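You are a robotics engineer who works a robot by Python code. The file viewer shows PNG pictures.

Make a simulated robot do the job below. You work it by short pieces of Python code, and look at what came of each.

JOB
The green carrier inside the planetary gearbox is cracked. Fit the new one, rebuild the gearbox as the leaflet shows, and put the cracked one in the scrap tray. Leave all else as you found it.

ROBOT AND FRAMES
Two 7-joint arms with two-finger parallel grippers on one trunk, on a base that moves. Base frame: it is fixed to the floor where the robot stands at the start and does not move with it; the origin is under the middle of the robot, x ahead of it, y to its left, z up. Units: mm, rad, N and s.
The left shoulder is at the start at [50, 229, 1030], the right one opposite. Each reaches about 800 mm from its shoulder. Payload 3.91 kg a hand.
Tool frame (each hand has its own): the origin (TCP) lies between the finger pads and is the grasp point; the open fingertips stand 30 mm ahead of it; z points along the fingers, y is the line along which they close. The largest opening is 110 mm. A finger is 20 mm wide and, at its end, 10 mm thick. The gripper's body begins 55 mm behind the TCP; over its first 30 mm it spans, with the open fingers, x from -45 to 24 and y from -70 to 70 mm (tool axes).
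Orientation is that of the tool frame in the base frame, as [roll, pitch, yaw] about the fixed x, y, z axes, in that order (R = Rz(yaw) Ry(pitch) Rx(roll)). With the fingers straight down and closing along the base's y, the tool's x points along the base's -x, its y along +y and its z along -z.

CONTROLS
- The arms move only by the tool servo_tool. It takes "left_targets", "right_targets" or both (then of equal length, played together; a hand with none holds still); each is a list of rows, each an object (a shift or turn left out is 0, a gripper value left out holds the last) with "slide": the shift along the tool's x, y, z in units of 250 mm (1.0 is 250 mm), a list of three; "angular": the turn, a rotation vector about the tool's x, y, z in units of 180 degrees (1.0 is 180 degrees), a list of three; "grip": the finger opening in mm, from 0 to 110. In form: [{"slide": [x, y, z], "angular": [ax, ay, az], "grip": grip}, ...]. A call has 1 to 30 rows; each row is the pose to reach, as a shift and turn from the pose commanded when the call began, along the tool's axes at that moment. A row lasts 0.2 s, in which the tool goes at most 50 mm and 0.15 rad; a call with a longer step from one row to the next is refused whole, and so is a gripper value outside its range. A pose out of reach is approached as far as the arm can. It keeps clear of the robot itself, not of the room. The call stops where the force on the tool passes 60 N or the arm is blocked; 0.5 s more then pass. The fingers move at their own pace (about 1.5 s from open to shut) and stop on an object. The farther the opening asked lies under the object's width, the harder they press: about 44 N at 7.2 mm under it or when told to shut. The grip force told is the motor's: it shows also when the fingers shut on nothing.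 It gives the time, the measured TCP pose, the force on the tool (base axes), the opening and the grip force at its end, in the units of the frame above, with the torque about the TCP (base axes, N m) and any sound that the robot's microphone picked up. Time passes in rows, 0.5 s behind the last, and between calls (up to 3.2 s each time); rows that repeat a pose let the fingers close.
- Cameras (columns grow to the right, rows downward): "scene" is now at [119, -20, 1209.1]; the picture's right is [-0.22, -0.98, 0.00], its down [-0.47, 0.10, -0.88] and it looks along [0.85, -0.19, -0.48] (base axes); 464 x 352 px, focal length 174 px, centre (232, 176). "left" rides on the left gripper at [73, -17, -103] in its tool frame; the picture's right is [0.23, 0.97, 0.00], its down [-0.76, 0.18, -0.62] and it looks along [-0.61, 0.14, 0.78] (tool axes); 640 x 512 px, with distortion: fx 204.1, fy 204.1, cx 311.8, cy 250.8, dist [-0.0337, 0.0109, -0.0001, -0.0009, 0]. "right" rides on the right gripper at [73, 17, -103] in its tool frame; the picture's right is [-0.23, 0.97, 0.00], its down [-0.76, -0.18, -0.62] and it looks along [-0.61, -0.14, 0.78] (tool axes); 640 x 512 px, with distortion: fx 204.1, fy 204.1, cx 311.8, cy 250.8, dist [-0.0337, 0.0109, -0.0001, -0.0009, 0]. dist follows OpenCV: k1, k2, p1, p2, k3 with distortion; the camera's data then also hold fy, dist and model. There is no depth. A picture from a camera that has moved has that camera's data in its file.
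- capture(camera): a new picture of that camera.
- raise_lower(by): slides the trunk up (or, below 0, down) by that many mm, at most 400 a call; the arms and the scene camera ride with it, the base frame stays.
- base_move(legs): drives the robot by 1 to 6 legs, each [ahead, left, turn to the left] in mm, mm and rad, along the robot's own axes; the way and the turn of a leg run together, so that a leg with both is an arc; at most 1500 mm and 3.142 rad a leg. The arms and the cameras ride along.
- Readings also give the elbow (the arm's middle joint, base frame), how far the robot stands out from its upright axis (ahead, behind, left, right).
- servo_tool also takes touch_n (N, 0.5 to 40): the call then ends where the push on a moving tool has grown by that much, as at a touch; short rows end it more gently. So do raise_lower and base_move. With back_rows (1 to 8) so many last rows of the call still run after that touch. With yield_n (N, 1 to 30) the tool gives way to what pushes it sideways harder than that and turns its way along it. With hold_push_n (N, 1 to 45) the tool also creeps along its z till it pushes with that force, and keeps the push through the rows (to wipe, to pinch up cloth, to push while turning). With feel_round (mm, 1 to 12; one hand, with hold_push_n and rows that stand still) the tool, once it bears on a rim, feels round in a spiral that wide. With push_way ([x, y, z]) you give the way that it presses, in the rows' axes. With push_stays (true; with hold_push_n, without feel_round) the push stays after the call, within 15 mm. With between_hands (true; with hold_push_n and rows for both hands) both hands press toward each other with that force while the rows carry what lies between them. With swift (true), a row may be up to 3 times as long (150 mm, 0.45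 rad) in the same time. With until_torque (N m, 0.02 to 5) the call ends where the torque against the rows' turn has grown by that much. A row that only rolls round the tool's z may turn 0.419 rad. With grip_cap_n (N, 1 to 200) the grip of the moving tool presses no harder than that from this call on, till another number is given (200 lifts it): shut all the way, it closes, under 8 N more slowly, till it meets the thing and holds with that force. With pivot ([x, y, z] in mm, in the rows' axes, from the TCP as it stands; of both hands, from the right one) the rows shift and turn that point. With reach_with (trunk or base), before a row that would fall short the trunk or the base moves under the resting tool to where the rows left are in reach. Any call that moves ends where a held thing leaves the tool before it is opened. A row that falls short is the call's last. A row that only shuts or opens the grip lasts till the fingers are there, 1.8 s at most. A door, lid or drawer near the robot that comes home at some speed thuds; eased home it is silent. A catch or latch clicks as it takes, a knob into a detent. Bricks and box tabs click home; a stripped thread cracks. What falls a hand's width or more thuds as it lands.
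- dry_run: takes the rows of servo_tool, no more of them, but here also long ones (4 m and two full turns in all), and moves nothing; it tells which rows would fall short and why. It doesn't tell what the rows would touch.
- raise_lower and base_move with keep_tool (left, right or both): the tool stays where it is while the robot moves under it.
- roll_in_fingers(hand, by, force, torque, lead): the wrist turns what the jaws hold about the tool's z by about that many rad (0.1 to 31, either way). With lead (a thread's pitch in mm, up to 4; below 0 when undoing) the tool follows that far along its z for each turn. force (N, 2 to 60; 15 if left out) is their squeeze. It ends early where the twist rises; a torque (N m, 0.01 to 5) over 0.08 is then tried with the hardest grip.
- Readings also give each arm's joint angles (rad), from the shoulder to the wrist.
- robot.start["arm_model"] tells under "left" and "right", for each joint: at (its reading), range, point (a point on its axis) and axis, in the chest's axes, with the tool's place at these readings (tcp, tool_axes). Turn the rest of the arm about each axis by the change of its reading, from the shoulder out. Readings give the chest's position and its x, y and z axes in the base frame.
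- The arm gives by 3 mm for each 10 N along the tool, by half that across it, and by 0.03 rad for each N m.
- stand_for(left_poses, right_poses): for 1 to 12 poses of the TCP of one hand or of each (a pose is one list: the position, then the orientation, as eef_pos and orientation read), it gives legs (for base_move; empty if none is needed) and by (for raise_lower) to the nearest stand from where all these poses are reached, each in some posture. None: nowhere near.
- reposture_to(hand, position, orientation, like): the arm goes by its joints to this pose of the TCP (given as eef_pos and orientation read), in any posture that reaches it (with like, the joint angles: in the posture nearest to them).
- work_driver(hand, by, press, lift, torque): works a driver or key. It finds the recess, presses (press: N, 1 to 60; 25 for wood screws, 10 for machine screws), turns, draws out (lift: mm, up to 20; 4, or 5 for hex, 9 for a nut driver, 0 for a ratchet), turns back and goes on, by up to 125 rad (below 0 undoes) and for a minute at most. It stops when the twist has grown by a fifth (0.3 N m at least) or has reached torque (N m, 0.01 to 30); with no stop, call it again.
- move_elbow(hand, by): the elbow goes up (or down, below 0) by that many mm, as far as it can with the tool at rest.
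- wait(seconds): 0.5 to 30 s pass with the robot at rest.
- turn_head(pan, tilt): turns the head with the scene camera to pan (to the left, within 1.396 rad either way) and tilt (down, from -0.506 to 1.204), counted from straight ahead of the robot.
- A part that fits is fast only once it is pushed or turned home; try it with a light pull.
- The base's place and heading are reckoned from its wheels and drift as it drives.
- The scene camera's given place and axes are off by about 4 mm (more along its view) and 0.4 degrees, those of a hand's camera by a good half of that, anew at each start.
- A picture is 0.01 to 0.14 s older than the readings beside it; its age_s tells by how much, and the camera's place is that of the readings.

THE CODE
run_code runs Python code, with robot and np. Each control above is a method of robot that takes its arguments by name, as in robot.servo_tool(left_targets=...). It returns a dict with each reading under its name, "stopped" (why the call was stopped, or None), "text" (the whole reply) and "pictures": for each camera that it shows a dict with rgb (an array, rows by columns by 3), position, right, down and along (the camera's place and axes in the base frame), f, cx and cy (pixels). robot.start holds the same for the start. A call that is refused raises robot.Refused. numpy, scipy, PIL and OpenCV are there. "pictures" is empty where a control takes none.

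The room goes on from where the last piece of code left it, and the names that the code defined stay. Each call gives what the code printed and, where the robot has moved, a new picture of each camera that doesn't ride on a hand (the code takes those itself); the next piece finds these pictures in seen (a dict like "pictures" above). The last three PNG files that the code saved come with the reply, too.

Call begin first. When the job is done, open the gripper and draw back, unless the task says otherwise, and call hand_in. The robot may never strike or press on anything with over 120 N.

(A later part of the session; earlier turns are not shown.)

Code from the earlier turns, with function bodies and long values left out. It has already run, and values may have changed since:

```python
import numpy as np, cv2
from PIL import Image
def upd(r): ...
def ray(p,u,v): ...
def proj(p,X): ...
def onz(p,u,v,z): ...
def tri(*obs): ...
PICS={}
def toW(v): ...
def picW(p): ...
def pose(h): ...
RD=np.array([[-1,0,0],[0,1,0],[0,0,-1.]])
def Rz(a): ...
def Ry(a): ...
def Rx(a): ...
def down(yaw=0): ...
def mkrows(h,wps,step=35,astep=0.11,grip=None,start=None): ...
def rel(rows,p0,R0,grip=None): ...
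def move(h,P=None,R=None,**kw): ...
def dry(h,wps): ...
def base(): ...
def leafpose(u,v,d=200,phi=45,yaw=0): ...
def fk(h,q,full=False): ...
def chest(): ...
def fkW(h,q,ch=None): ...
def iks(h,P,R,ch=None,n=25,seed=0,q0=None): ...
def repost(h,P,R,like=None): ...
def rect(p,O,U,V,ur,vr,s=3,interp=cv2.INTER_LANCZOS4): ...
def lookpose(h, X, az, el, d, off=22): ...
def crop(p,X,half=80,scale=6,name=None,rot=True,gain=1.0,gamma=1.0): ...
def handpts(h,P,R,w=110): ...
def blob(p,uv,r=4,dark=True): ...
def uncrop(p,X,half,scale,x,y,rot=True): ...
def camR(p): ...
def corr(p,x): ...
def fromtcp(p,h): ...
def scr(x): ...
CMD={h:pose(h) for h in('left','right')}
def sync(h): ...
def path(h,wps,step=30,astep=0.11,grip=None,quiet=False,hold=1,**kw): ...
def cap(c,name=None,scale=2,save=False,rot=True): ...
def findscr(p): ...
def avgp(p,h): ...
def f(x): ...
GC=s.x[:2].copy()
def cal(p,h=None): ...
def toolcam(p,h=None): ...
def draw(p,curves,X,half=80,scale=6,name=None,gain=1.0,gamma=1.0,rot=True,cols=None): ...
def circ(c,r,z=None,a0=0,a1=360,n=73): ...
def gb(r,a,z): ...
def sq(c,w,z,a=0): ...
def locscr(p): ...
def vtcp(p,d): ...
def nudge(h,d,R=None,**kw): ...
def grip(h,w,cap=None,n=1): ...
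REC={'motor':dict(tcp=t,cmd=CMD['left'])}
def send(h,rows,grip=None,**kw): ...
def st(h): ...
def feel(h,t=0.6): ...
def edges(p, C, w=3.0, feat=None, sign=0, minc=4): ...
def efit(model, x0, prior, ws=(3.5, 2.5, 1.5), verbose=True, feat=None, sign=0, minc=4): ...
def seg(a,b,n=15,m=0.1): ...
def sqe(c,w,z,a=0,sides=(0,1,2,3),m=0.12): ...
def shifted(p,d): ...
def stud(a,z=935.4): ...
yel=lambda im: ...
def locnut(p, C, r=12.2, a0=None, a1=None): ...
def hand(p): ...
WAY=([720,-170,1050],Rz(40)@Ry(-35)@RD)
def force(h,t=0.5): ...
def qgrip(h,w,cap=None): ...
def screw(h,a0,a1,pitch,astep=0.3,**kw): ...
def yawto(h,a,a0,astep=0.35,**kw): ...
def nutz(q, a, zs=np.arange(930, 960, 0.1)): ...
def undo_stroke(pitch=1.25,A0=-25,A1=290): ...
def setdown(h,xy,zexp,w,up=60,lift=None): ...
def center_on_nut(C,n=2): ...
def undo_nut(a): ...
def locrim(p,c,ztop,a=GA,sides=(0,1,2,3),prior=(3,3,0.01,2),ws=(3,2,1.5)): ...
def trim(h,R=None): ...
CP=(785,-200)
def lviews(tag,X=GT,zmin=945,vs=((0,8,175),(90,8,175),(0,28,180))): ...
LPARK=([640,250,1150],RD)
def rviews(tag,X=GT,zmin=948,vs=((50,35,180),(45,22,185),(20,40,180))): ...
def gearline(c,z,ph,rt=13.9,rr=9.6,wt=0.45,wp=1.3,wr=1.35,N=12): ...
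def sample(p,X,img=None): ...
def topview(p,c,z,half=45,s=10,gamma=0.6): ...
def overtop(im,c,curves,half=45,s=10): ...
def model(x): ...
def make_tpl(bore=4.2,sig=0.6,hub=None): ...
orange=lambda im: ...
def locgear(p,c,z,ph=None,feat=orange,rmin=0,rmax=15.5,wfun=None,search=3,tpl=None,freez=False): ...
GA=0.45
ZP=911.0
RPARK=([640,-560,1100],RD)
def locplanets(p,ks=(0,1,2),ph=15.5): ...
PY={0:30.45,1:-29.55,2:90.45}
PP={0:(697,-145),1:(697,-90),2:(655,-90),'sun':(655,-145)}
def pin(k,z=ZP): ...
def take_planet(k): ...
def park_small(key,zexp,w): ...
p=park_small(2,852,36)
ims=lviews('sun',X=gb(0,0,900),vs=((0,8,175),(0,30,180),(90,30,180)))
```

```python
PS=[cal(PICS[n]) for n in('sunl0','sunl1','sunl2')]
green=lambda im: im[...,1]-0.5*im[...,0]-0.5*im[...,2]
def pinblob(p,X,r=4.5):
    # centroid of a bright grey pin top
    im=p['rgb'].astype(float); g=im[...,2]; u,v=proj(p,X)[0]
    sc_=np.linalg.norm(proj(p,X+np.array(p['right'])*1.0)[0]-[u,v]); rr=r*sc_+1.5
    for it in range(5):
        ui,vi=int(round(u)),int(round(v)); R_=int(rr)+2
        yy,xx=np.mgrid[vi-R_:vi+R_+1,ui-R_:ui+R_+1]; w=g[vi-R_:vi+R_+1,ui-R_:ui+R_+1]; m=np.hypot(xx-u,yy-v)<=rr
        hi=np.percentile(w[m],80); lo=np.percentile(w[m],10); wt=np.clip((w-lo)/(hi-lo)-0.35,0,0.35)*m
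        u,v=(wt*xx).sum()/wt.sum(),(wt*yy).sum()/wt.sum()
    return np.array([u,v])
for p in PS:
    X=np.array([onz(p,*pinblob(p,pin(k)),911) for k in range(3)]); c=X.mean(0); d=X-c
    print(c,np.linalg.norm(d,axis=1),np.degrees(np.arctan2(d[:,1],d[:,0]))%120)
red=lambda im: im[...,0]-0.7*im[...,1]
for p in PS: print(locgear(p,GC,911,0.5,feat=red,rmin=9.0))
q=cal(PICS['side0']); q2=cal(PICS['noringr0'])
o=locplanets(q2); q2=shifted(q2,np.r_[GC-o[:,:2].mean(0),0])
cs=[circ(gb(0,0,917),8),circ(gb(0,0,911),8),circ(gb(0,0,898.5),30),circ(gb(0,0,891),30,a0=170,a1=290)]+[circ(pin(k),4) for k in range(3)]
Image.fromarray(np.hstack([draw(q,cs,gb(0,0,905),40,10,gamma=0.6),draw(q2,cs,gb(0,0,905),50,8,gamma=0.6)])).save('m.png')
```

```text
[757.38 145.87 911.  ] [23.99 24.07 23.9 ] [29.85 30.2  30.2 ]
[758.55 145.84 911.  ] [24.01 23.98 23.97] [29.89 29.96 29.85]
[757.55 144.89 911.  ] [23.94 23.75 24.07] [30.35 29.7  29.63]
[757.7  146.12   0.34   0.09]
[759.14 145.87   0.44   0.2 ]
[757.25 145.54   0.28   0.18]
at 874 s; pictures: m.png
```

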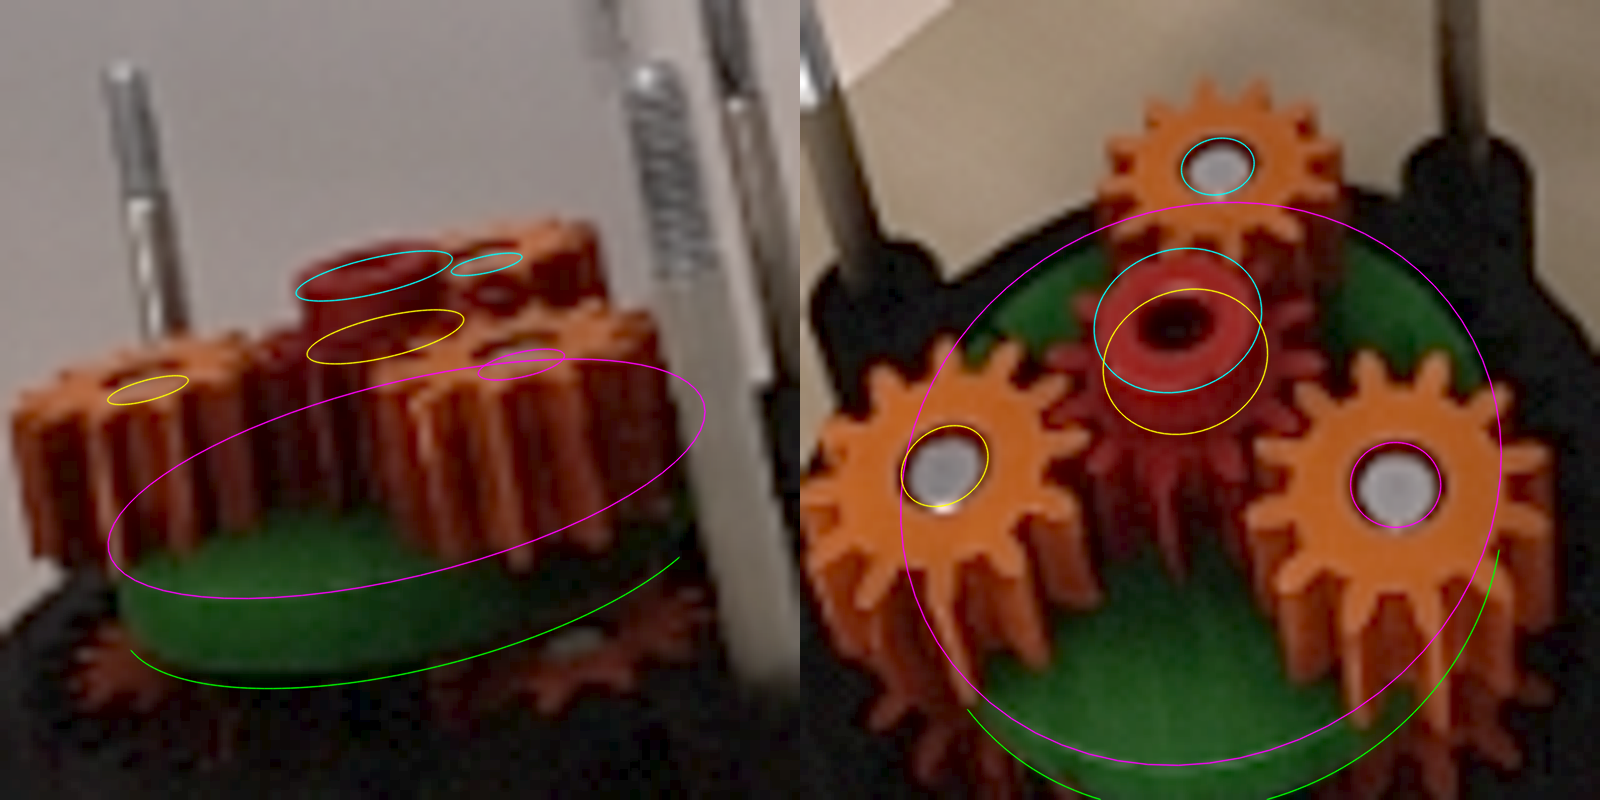

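```python
def locpins(p,ks=(0,1,2),a0=30.45,c=None,z=911):
    c=GC if c is None else np.array(c[:2])
    N=np.array([[c[0]+24*np.cos(np.radians(a0+120*k)),c[1]+24*np.sin(np.radians(a0+120*k)),z] for k in ks])
    X=np.array([onz(p,*pinblob(p,n),z) for n in N]); return X,(X-N)[:,:2].mean(0)
move('left',[GC[0],GC[1],975],RD,grip=26,quiet=True); trim('left')
move('left',[GC[0],GC[1],955],step=5,quiet=True)
p=cal(cap('left','t')); g=locgear(p,GC,911,0.5,feat=red,rmin=9.0); e=g[:2]-hand(p)[:2]; print(g,e,hand(p))
nudge('left',[e[0],e[1],0],quiet=True)
r=nudge('left',[0,0,-18],step=1,touch_n=3)
nudge('left',[0,0,1.0]); grip('left',0,cap=15)
p=cal(cap('left','sun_grasp')); print(hand(p))
r=nudge('left',[0,0,5],step=1,touch_n=10); assert not r['stopped']
r=nudge('left',[0,0,14],step=1.5,touch_n=8); assert not r['stopped']
p=cal(cap('left','sun_up')); crop(p,gb(0,0,920),70,7,'m',gamma=0.6);
```

```text
[757.61 145.5   29.27   0.27] [-2.1   0.01] [759.71 145.49 955.46]
l p [757.3 145.7 942.8] rot [-0.2  0.1  0.1] d [0.6 0.3 0. ] F [-0.2 -0.1  2.5] T [-0.02 -0.03  0.  ] w 25.6 gf 0.0 ['stopped in row 17 (left hand) TOUCH']
l p [757.2 145.9 943. ] rot [-0.2  0.2  0.3] d [ 0.6  0.5 -0.8] F [0.  0.5 0.5] T [-0.03 -0.03  0.01] w 25.6 gf 0.2 
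l p [756.7 146.8 942.4] rot [-0.1  0.1  0.3] d [ 0.1  1.4 -1.4] F [-0.5  0.7  0.1] T [0.01 0.01 0.01] w 13.4 gf 12.8 ['stopped in row 2 (left hand): the held thing left the tool; the commanded pose is now the measured one']
[757.07 146.15 942.5 ]
l p [758.  145.5 947.7] rot [-0.2  0.1  0.3] d [ 1.4  0.1 -1.1] F [-0.5 -0.2  0.5] T [-0.   -0.01 -0.01] w 13.4 gf 12.3 
l p [758.5 143.8 960.6] rot [-0.2  0.1  0.3] d [ 1.9 -1.7 -2.2] F [ 0.2  0.4 -1.4] T [-0.02  0.01 -0.02] w 13.4 gf 12.5
at 889 s; pictures: scene, m.png
```

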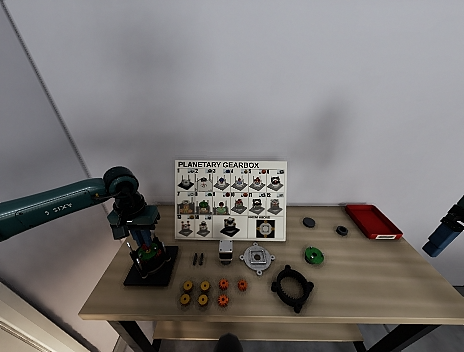

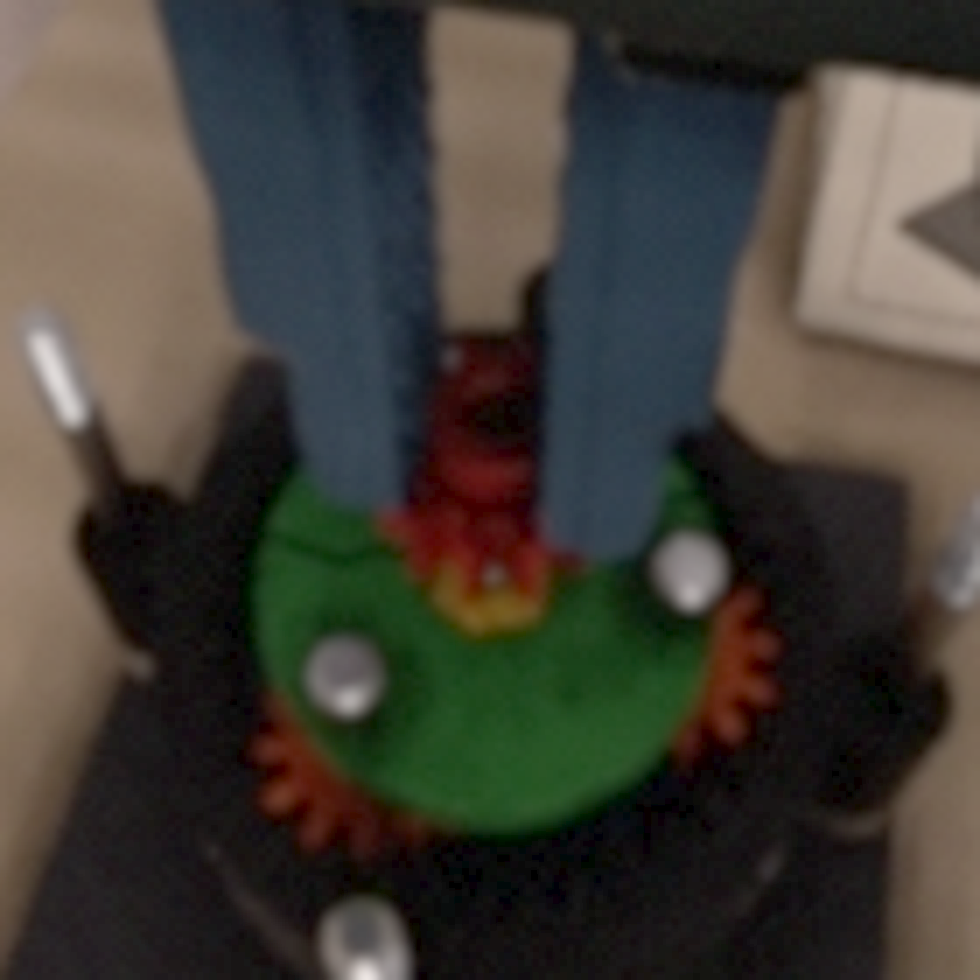

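```python
p0=cal(PICS['sun_grasp']); 
Image.fromarray(np.hstack([np.array(crop(k,hand(k)-[0,0,30],40,10,gamma=0.6)) for k in(p0,p)])).save('m2.png')
OB2=lookpose('right',gb(0,0,915),60,78,275,off=16); print(handpts('right',*OB2).round()[[0,3,4,7,8,10,14,15]])
path('right',[([700,-350,1080],RD),WAY,OB2])
q=cal(cap('right','t')); crop(q,gb(0,0,920),45,12,'m',gamma=0.6);
```

```text
[[ 773.    7.  983.]
 [ 661.   72.  983.]
 [ 769.   -1.  965.]
 [ 656.   64.  965.]
 [ 757.  -51. 1054.]
 [ 619.   29. 1054.]
 [ 618.  -99.  948.]
 [ 632.  -75.  962.]]
r p [698.4  11.8 987.3] rot [  0.3 -62.2  60. ] d [-3.2 -0.6 -1. ] F [-0.   0.2  0.7] T [-0.01  0.02 -0.02] w 110.0 gf 0.1
at 895 s; pictures: scene, m2.png, m.png
```

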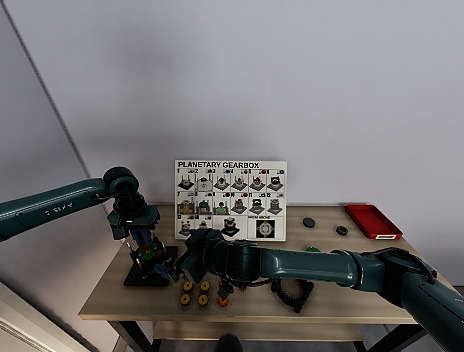

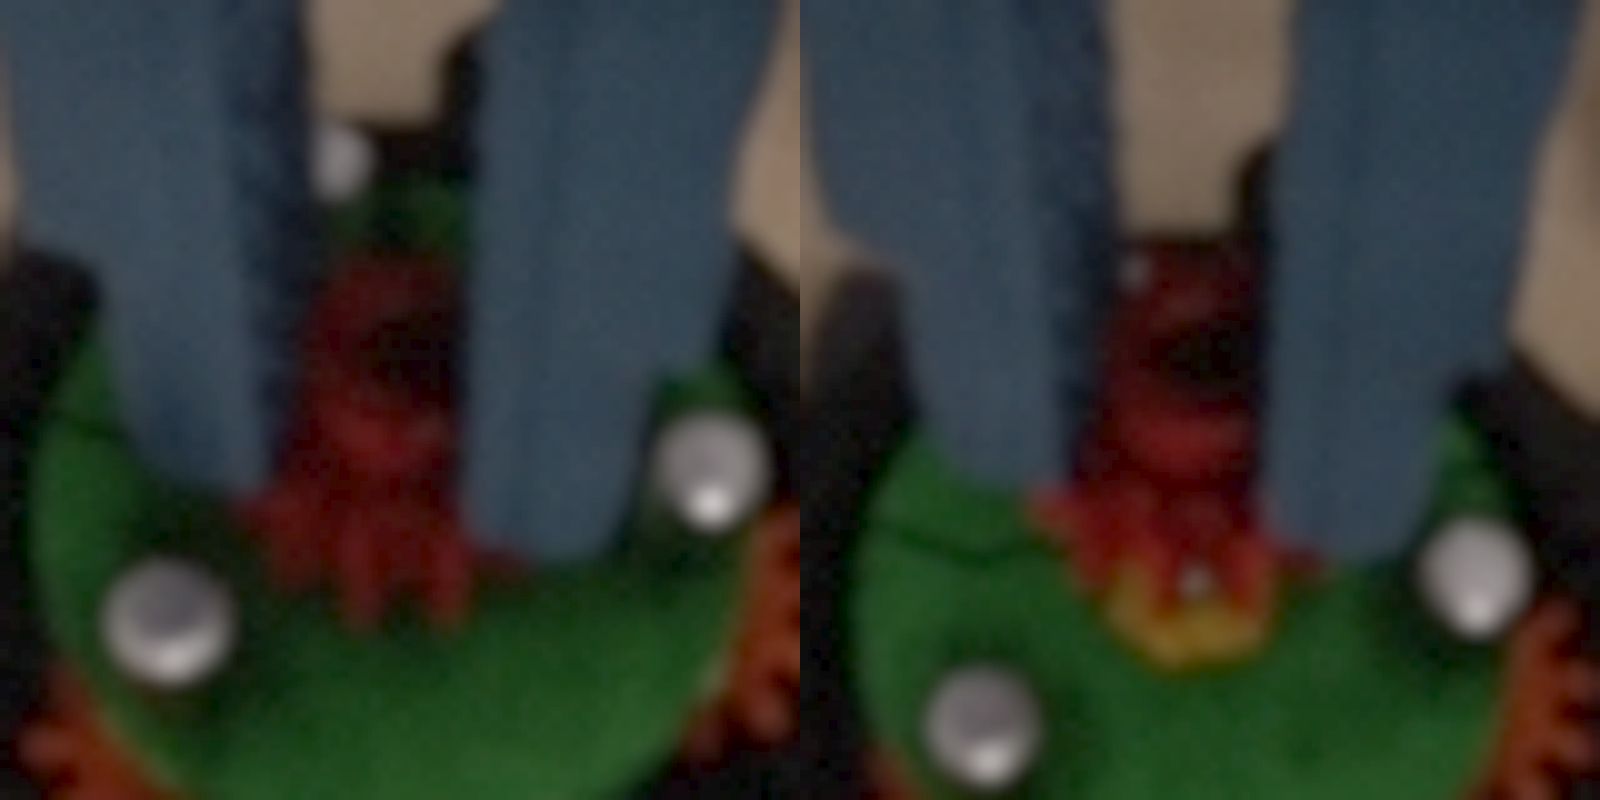

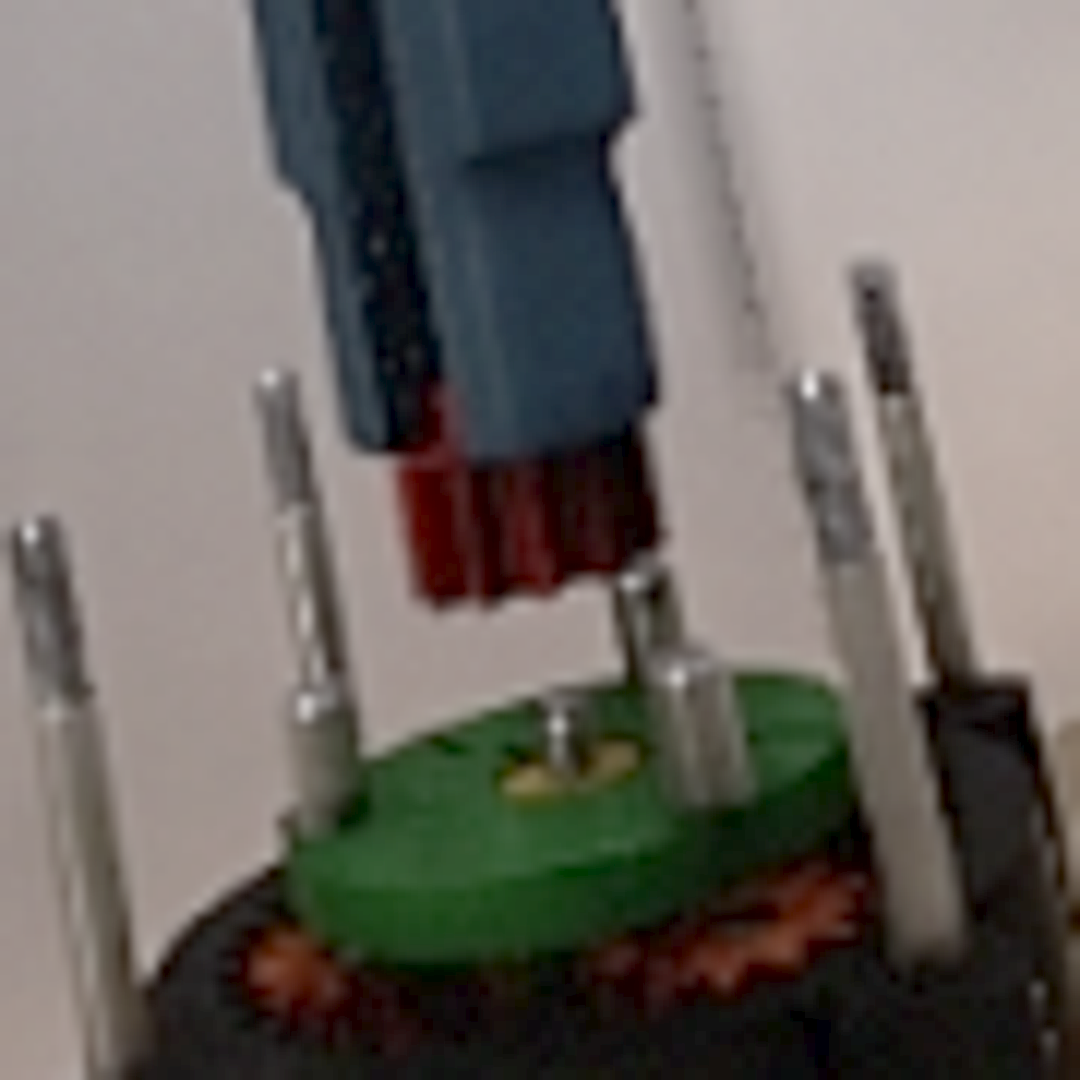

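```python
path('right',[WAY,([700,-350,1080],RD),RPARK],quiet=True)
sync('left')
p=park_small('sun',864,30); print(locgear(p,PP['sun'],832,feat=red,rmin=9)); crop(p,[*PP['sun'],830],70,6,'m',gamma=0.7)
path('left',[([*CMD['left'][0][:2],1000],None),([GC[0],GC[1],1000],RD)],grip=80,quiet=True)
ims=lviews('car',X=gb(0,0,900),vs=((0,8,175),(45,30,180))); Image.fromarray(np.hstack(ims)).save('m2.png')
```

```text
l p [ 653.4 -144.8  863.4] rot [-0.   0.1 -0.2] d [-1.6  0.2  0. ] F [0.3 0.7 0.5] T [0.   0.   0.01] w 13.4 gf 12.7 ['stopped in row 14 (left hand) TOUCH']
[ 654.32 -144.57    0.04    0.31]
at 919 s; pictures: scene, m.png, m2.png
```

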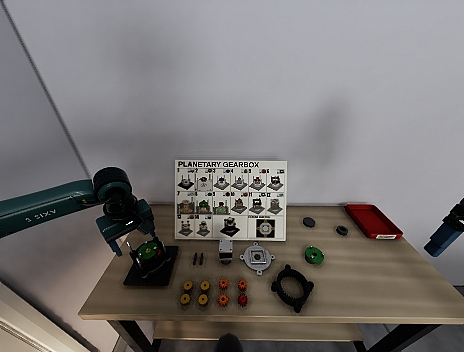

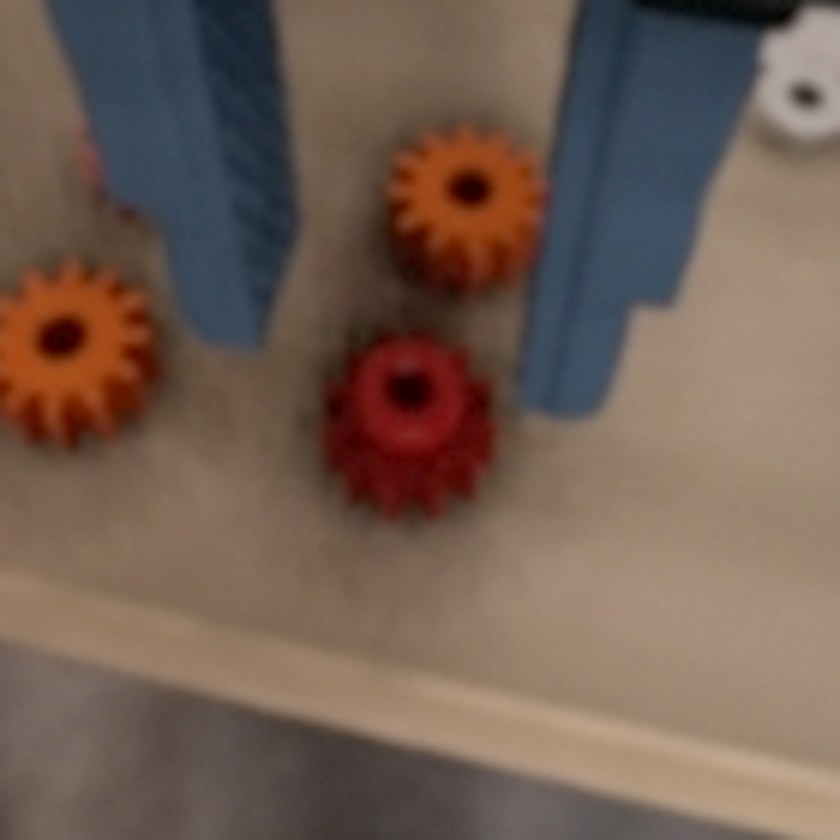

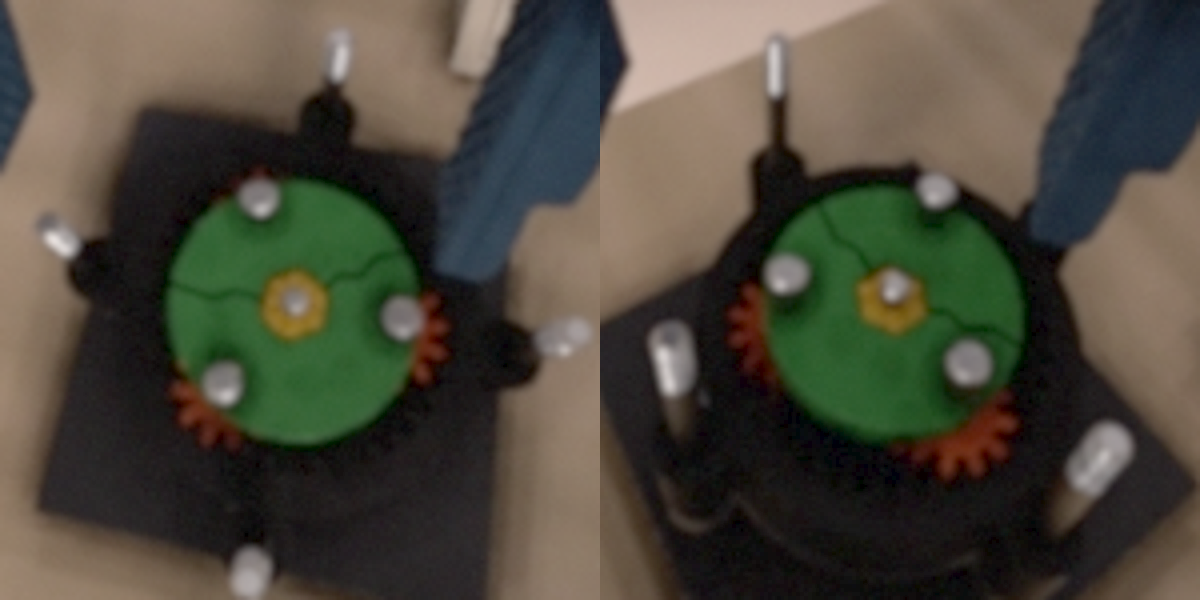

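```python
move('left',[GC[0],GC[1],975],down(45+GA),grip=68,quiet=True); trim('left')
for dz in(-30,None):
    p=cal(cap('left','t')); X,d=locpins(p); e=GC+d-hand(p)[:2]; print(d,e,hand(p)); assert np.linalg.norm(e)<4
    nudge('left',[e[0],e[1],0],quiet=True)
    r=nudge('left',[0,0,dz if dz else 920-hand(p)[2]],step=3,touch_n=4); assert not r['stopped']
grip('left',0,cap=20); print(force('left'))
p=cal(cap('left','car_grasp')); X,d=locpins(p); print(X,GC+d-hand(p)[:2],hand(p))
r=nudge('left',[0,0,4],step=1,touch_n=12); assert not r['stopped']
r=nudge('left',[0,0,5],step=1,touch_n=12); assert not r['stopped']
p=cal(cap('left','t')); crop(p,gb(0,0,905),80,6,'m',gamma=0.6);
```

```text
[-0.37 -0.06] [ 1.58 -1.16] [756.78 146.51 976.02]
l p [758.5 145.4 946.1] rot [-0.3 -0.2 45.6] d [-1.8  1.2  1.1] F [-0.1 -0.2  0.2] T [ 0.    0.   -0.03] w 67.8 gf 0.0 
[-1.28 -1.14] [-1.31 -1.29] [758.75 145.56 945.87]
l p [758.9 143.1 920.1] rot [-0.3 -0.2 45.6] d [-0.   0.2  1. ] F [-0.6  0.6 -0.4] T [-0.01  0.01  0.03] w 67.8 gf 0.1 
l p [758.7 143.2 920.1] rot [-0.3 -0.3 45.6] d [-0.2  0.2  1. ] F [-0.2 -0.4  0.2] T [ 0.03  0.   -0.01] w 57.6 gf 16.9 
[ 0.12 -0.49 -0.08]
[[779.49 156.83 911.  ]
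 [738.41 154.78 911.  ]
 [758.95 120.27 911.  ]] [ 0.27 -0.21] [758.68 144.17 919.95]
l p [758.4 144.9 925.4] rot [-0.3 -0.2 45.6] d [-0.6  2.   2.3] F [-0.   0.3 -0.6] T [0.01 0.01 0.02] w 57.6 gf 17.4 
l p [759.1 144.4 929.8] rot [-0.3 -0.2 45.6] d [0.1 1.5 1.7] F [-0.5 -0.8 -0.3] T [-0.    0.02  0.02] w 57.6 gf 16.9
at 930 s; pictures: scene, m.png
```

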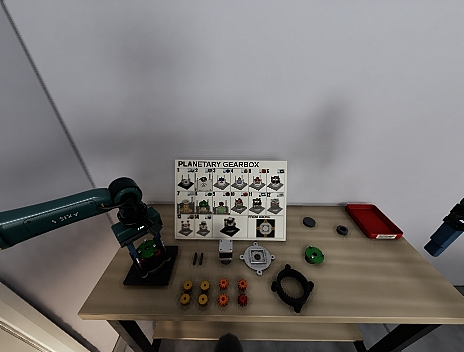

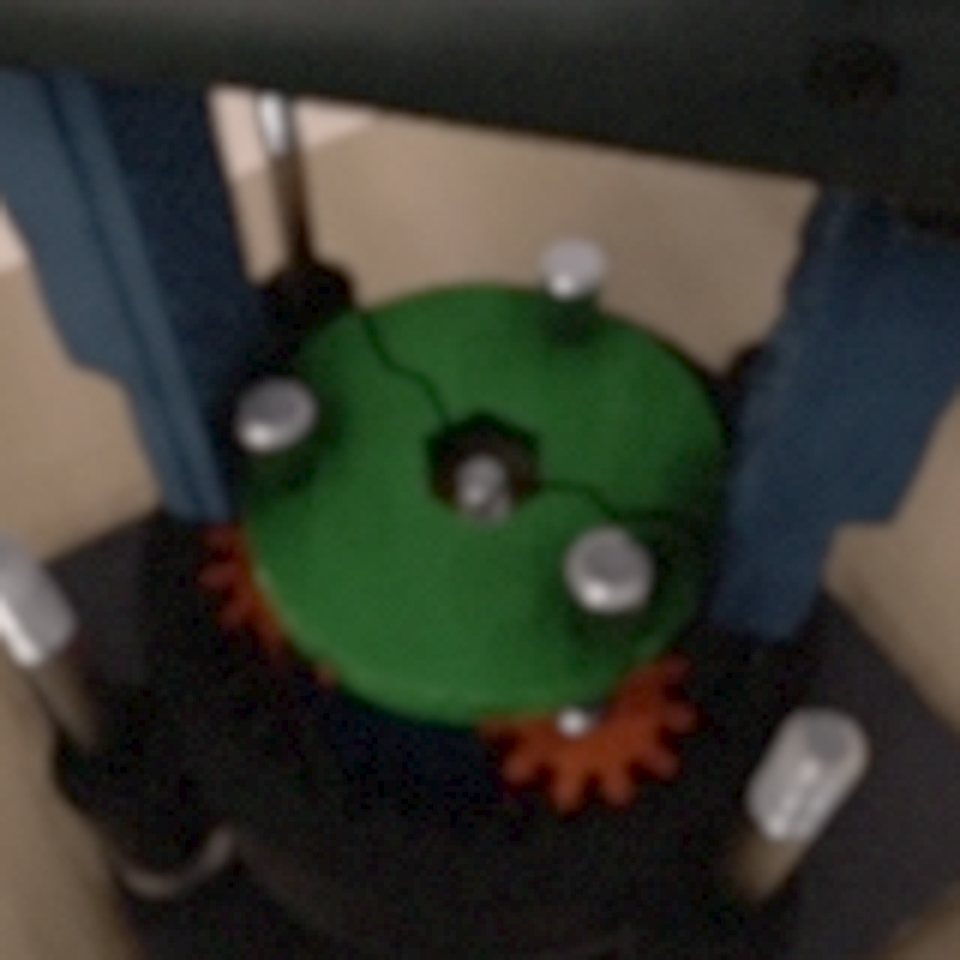

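```python
r=nudge('left',[0,0,15],step=2,touch_n=8); assert not r['stopped']
p=cal(cap('left','car_up'))
nudge('left',[0,0,60],step=10)
TR=np.array([900,-660,830.])
for i,(az,el,d) in enumerate([(-20,40,330),(-50,50,300)]):
    P,R=lookpose('right',TR,az,el,d); print(P)
    move('right',P,R); q=cal(cap('right','tray%d'%i,save=True))
```

```text
l p [758.5 144.6 945.4] rot [-0.3 -0.2 45.6] d [-0.5  1.6  2.3] F [0.6 0.7 0. ] T [0.03 0.02 0.02] w 57.6 gf 16.9 
l p [ 758.3  142.9 1003.4] rot [-0.1 -0.4 45.5] d [-0.7 -0.1  0.3] F [-0.  -0.5 -0.8] T [0.07 0.01 0.03] w 57.6 gf 16.8 
[ 790.01 -638.06 1007.39]
r p [ 788.9 -640.5 1007.5] rot [  0.4 -17.9 -20. ] d [-1.1 -2.4  0.1] F [-0.5 -0.5  0.3] T [-0.02  0.01 -0.02] w 110.0 gf 0.0 
[ 811.77 -581.3   966.16]
r p [ 811.2 -584.6  965.2] rot [  0.5 -28.1 -50.3] d [-0.6 -3.3 -1. ] F [ 0.8 -0.5 -0.5] T [0.   0.01 0.  ] w 110.0 gf 0.2
at 937 s; pictures: scene, tray0.png, tray1.png
```

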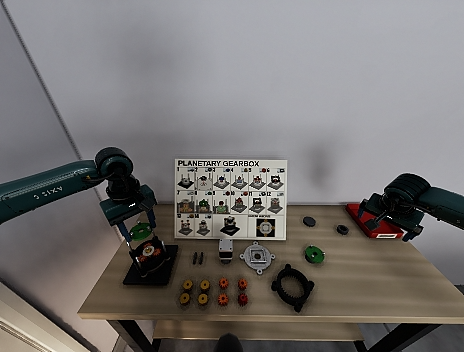

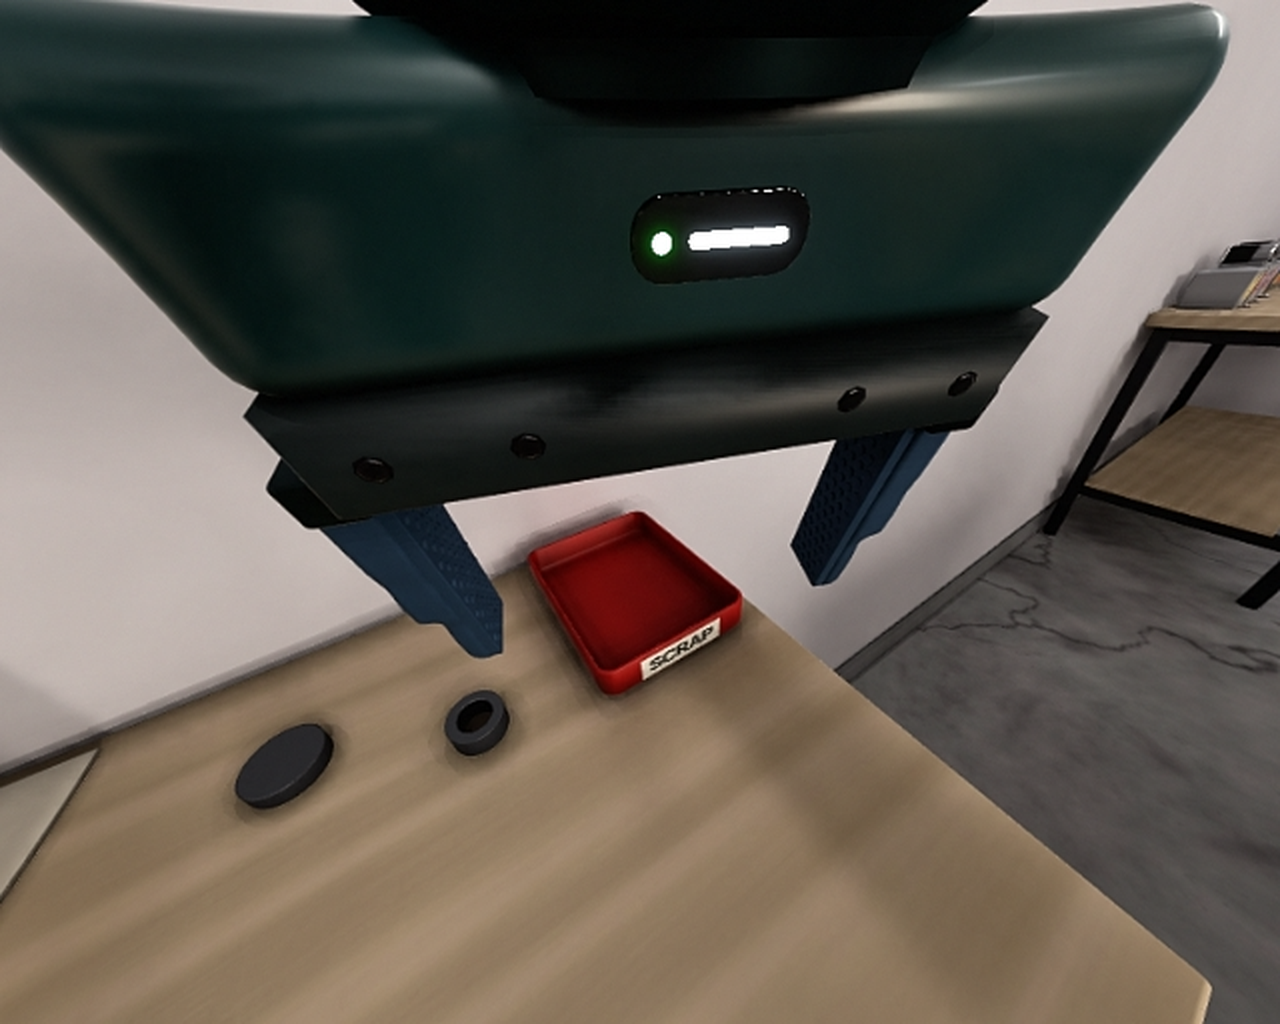

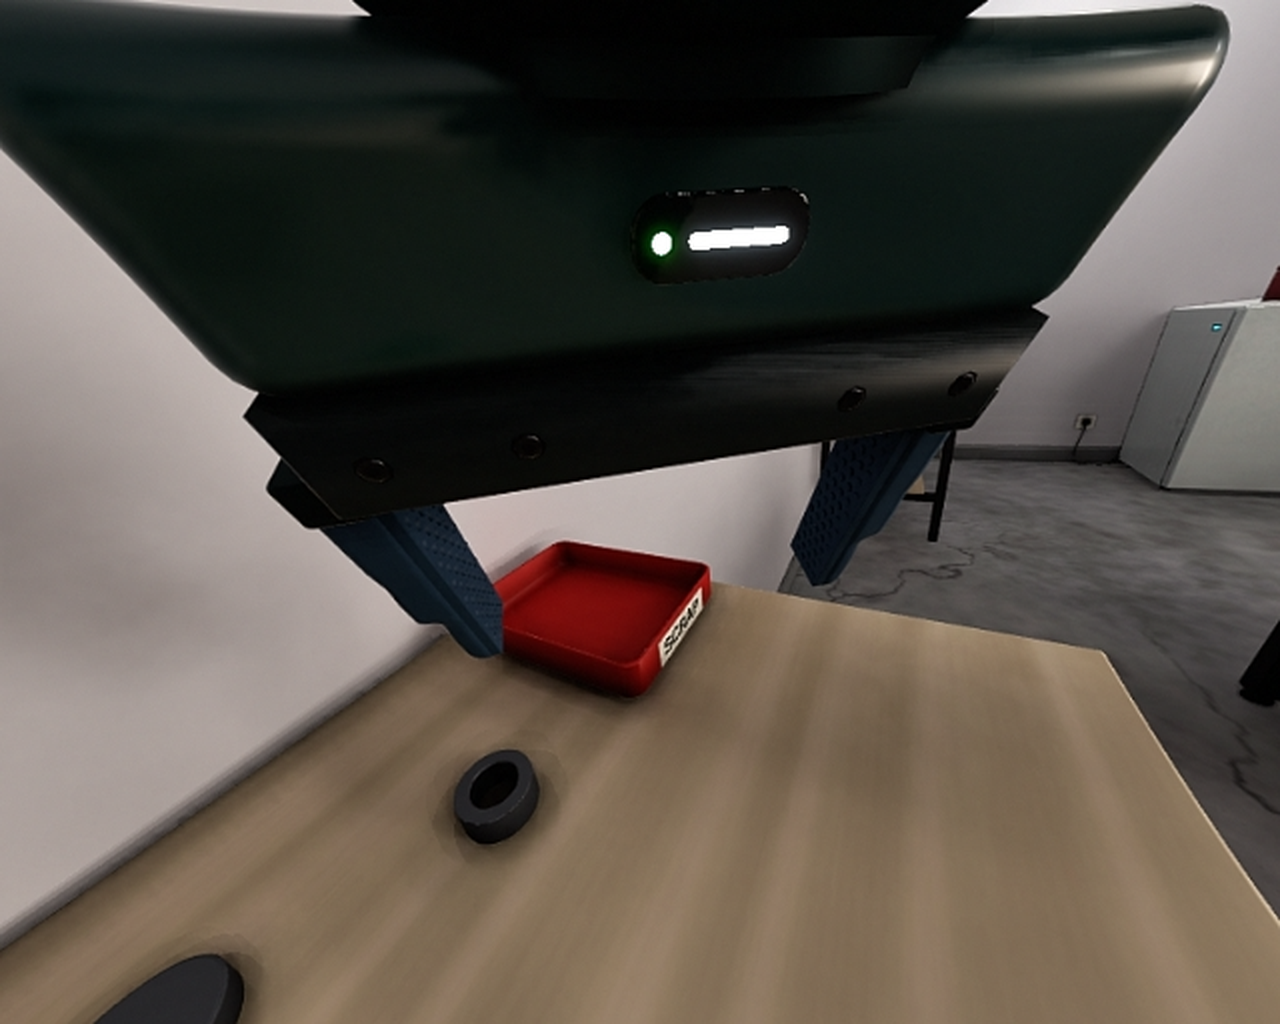

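```python
a,b=cal(PICS['tray0']),cal(PICS['tray1'])
un=lambda x,y:((1280-x)/2-0.5,(1024-y)/2-0.5)
TC=[tri((a,*un(*u)),(b,*un(*v))) for u,v in[((603,676),(632,667)),((742,597),(710,567)),((640,511),(562,541))]]
print(TC, onz(a,*un(528,553),TC[0][0][2]))
move('right',*RPARK,quiet=True)
move('left',None,down(GA),quiet=True)
c=REC['cover']['park'][0]; print(c)
REC['old']=setdown('left',(c[0],c[1]),864,70,up=45)
p=cal(cap('left','t')); crop(p,[*CP,835],80,6,'m',gamma=0.7)
path('left',[([*CMD['left'][0][:2],1000],None),([GC[0],GC[1],1000],RD)],grip=80,quiet=True)
ims=lviews('hex',X=gb(0,0,895),vs=((0,8,170),(90,8,170),(45,30,175))); Image.fromarray(np.hstack(ims)).save('m2.png')
```

```text
[(array([ 870.9, -634.6,  851. ]), [0.2, 0.2]), (array([ 870.7, -756.6,  850.2]), [1.3, 1.3]), (array([1028.6, -756.6,  852.2]), [0.9, 0.9])] [1035.82 -635.36  851.  ]
[ 785.  -200.   859.1]
l p [ 782.3 -199.1  864.8] rot [-0.  -0.4  0.5] d [-2.7  0.9  0. ] F [-0.6  0.1  0.4] T [-0.01 -0.02 -0.01] w 57.6 gf 16.9 ['stopped in row 13 (left hand) TOUCH']
at 963 s; pictures: scene, m.png, m2.png
```

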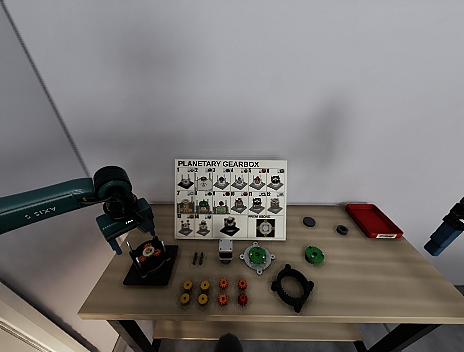

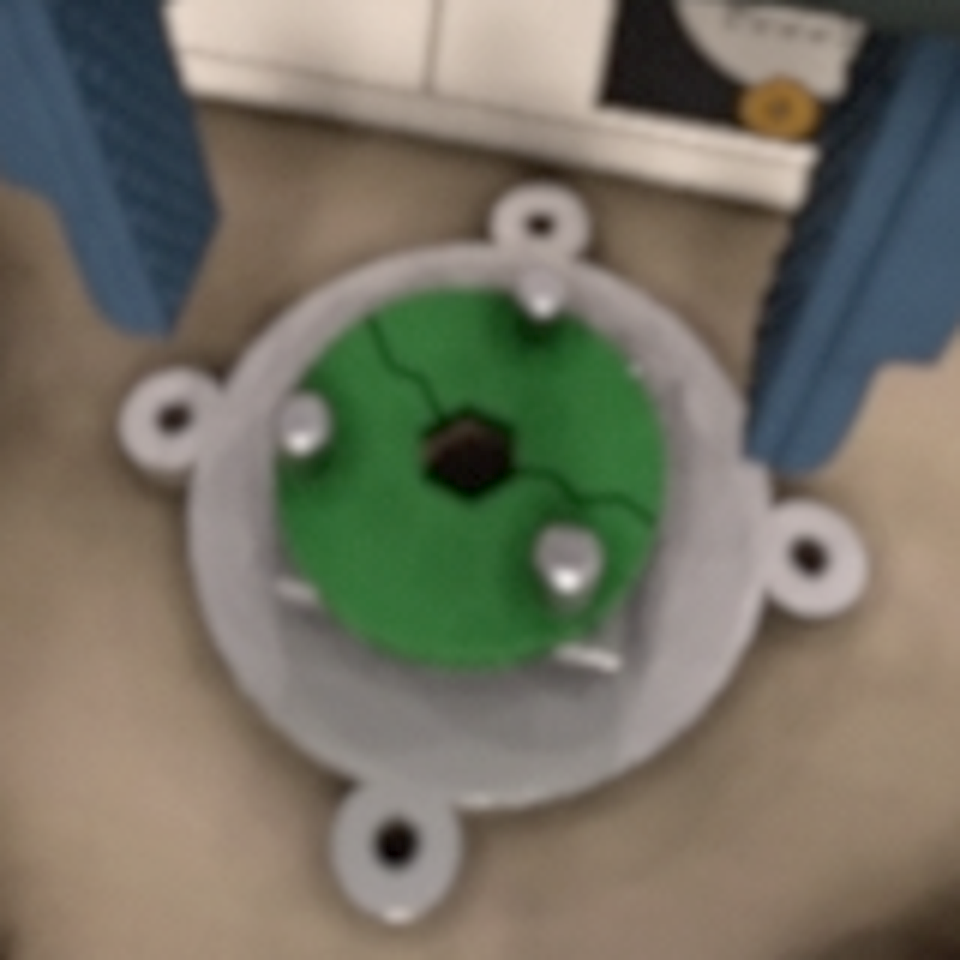

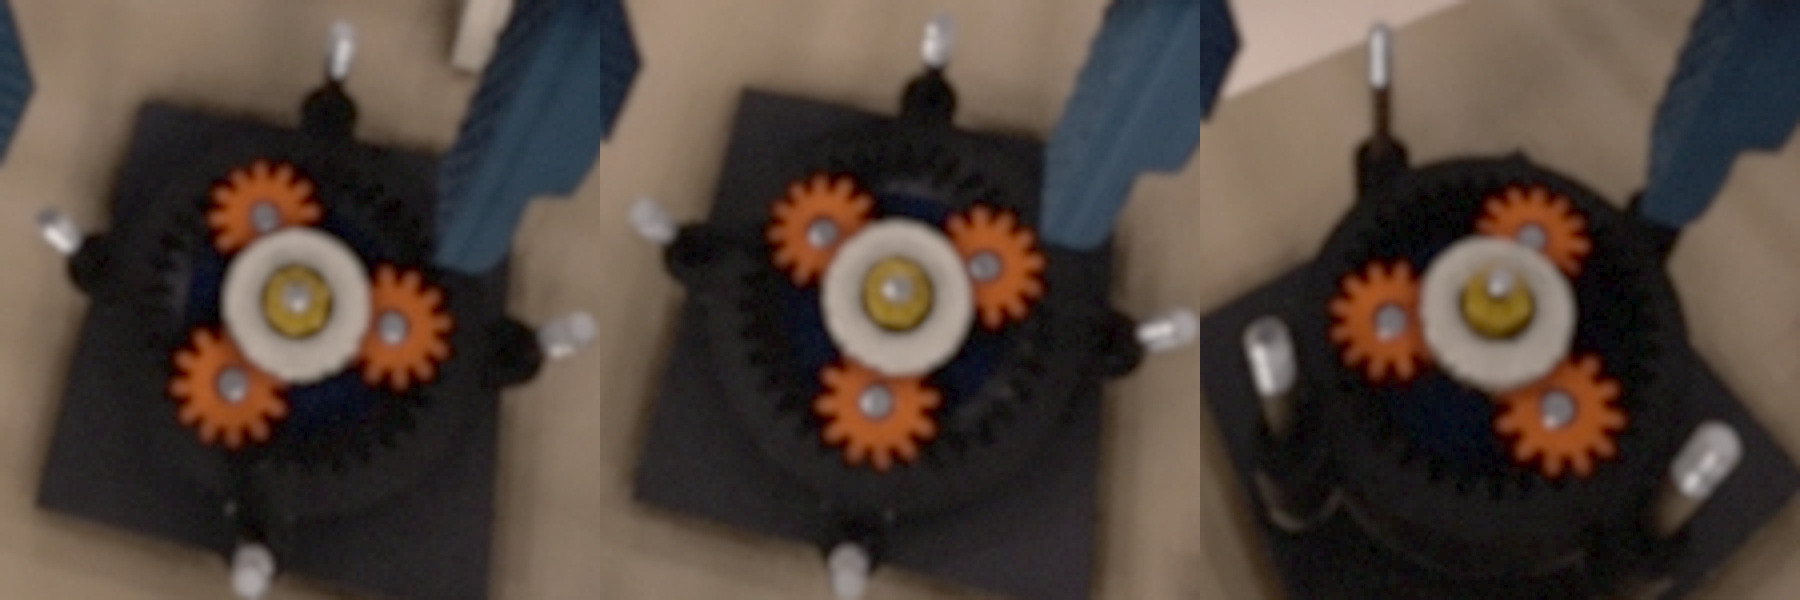

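```python
path('left',[([750,150,1080],RD),LPARK],quiet=True)
path('right',[([700,-350,1080],RD),([720,-170,1050],Rz(30)@Ry(-15)@RD),([740,60,1020],Rz(45)@Ry(-25)@RD)],quiet=True)
ims=rviews('hex',X=gb(0,0,895),vs=((48,36,175),)); q=cal(PICS['hexr0'])
def hexl(c,z,a,R=8.0): return np.array([[c[0]+R*np.cos(np.radians(a+60*k)),c[1]+R*np.sin(np.radians(a+60*k)),z] for k in range(7)])
crop(q,gb(0,0,895),40,12,'m2',gamma=0.7)
path('right',[([740,60,1030],Rz(35)@Ry(-22)@RD),([760,-170,1020],RD),([CP[0],CP[1],905],RD)],grip=76,quiet=True); trim('right')
def loccar(p,c,ztop,a0=None):
    az=np.degrees(np.arctan2(*(np.array(c[:2])-p['position'][:2])[::-1]))
    x=efit(lambda x:[(p,circ([x[0],x[1],ztop],29,a0=az-75,a1=az+75,n=40))],[c[0],c[1]],[4,4],ws=(7,4,2,1.5),feat=green,minc=2,verbose=False)
    img=p['rgb'][...,2].astype(np.float32)-0.5*p['rgb'][...,1]
    A=np.arange(0,120,1.) if a0 is None else a0+np.arange(-10,10,1.)
    sc_=[sample(p,np.array([[x[0]+24*np.cos(np.radians(a+120*k))+dx,x[1]+24*np.sin(np.radians(a+120*k))+dy,ztop+12.5] for k in range(3) for dx,dy in[(0,0),(2,0),(-2,0),(0,2),(0,-2)]]),img).sum() for a in A]
    a=A[int(np.argmax(sc_))]
    X,d=locpins(p,a0=a,c=x,z=ztop+12.5); cc=X.mean(0); dd=X-cc
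    an=(np.degrees(np.arctan2(dd[:,1],dd[:,0]))-a-np.array([0,120,240])+180)%360-180
    print('disc',x,'pins',cc[:2],'r',np.linalg.norm(dd,axis=1),'ang',a+an)
    return np.r_[cc[:2],a+an.mean()],x
q=cal(cap('right','t')); c,x=loccar(q,CP,842.5); print(hand(q))
draw(q,[circ([*c[:2],842.5],29),hexl(c,842.5,c[2]+30)],[*CP,840],70,7,'m',gamma=0.7);
```

```text
r p [772.  136.4 982.3] rot [  0.  -24.4  48. ] d [-3.1 -1.9  2.8] F [ 0.1 -0.  -0.4] T [ 0.02 -0.04  0.  ] w 110.0 gf 0.0 
disc [ 784.74 -198.79] pins [ 784.77 -199.14] r [24.49 23.98 24.86] ang [106.3  104.61 104.45]
[ 782.99 -200.45  907.48]
at 977 s; pictures: scene, m2.png, m.png
```

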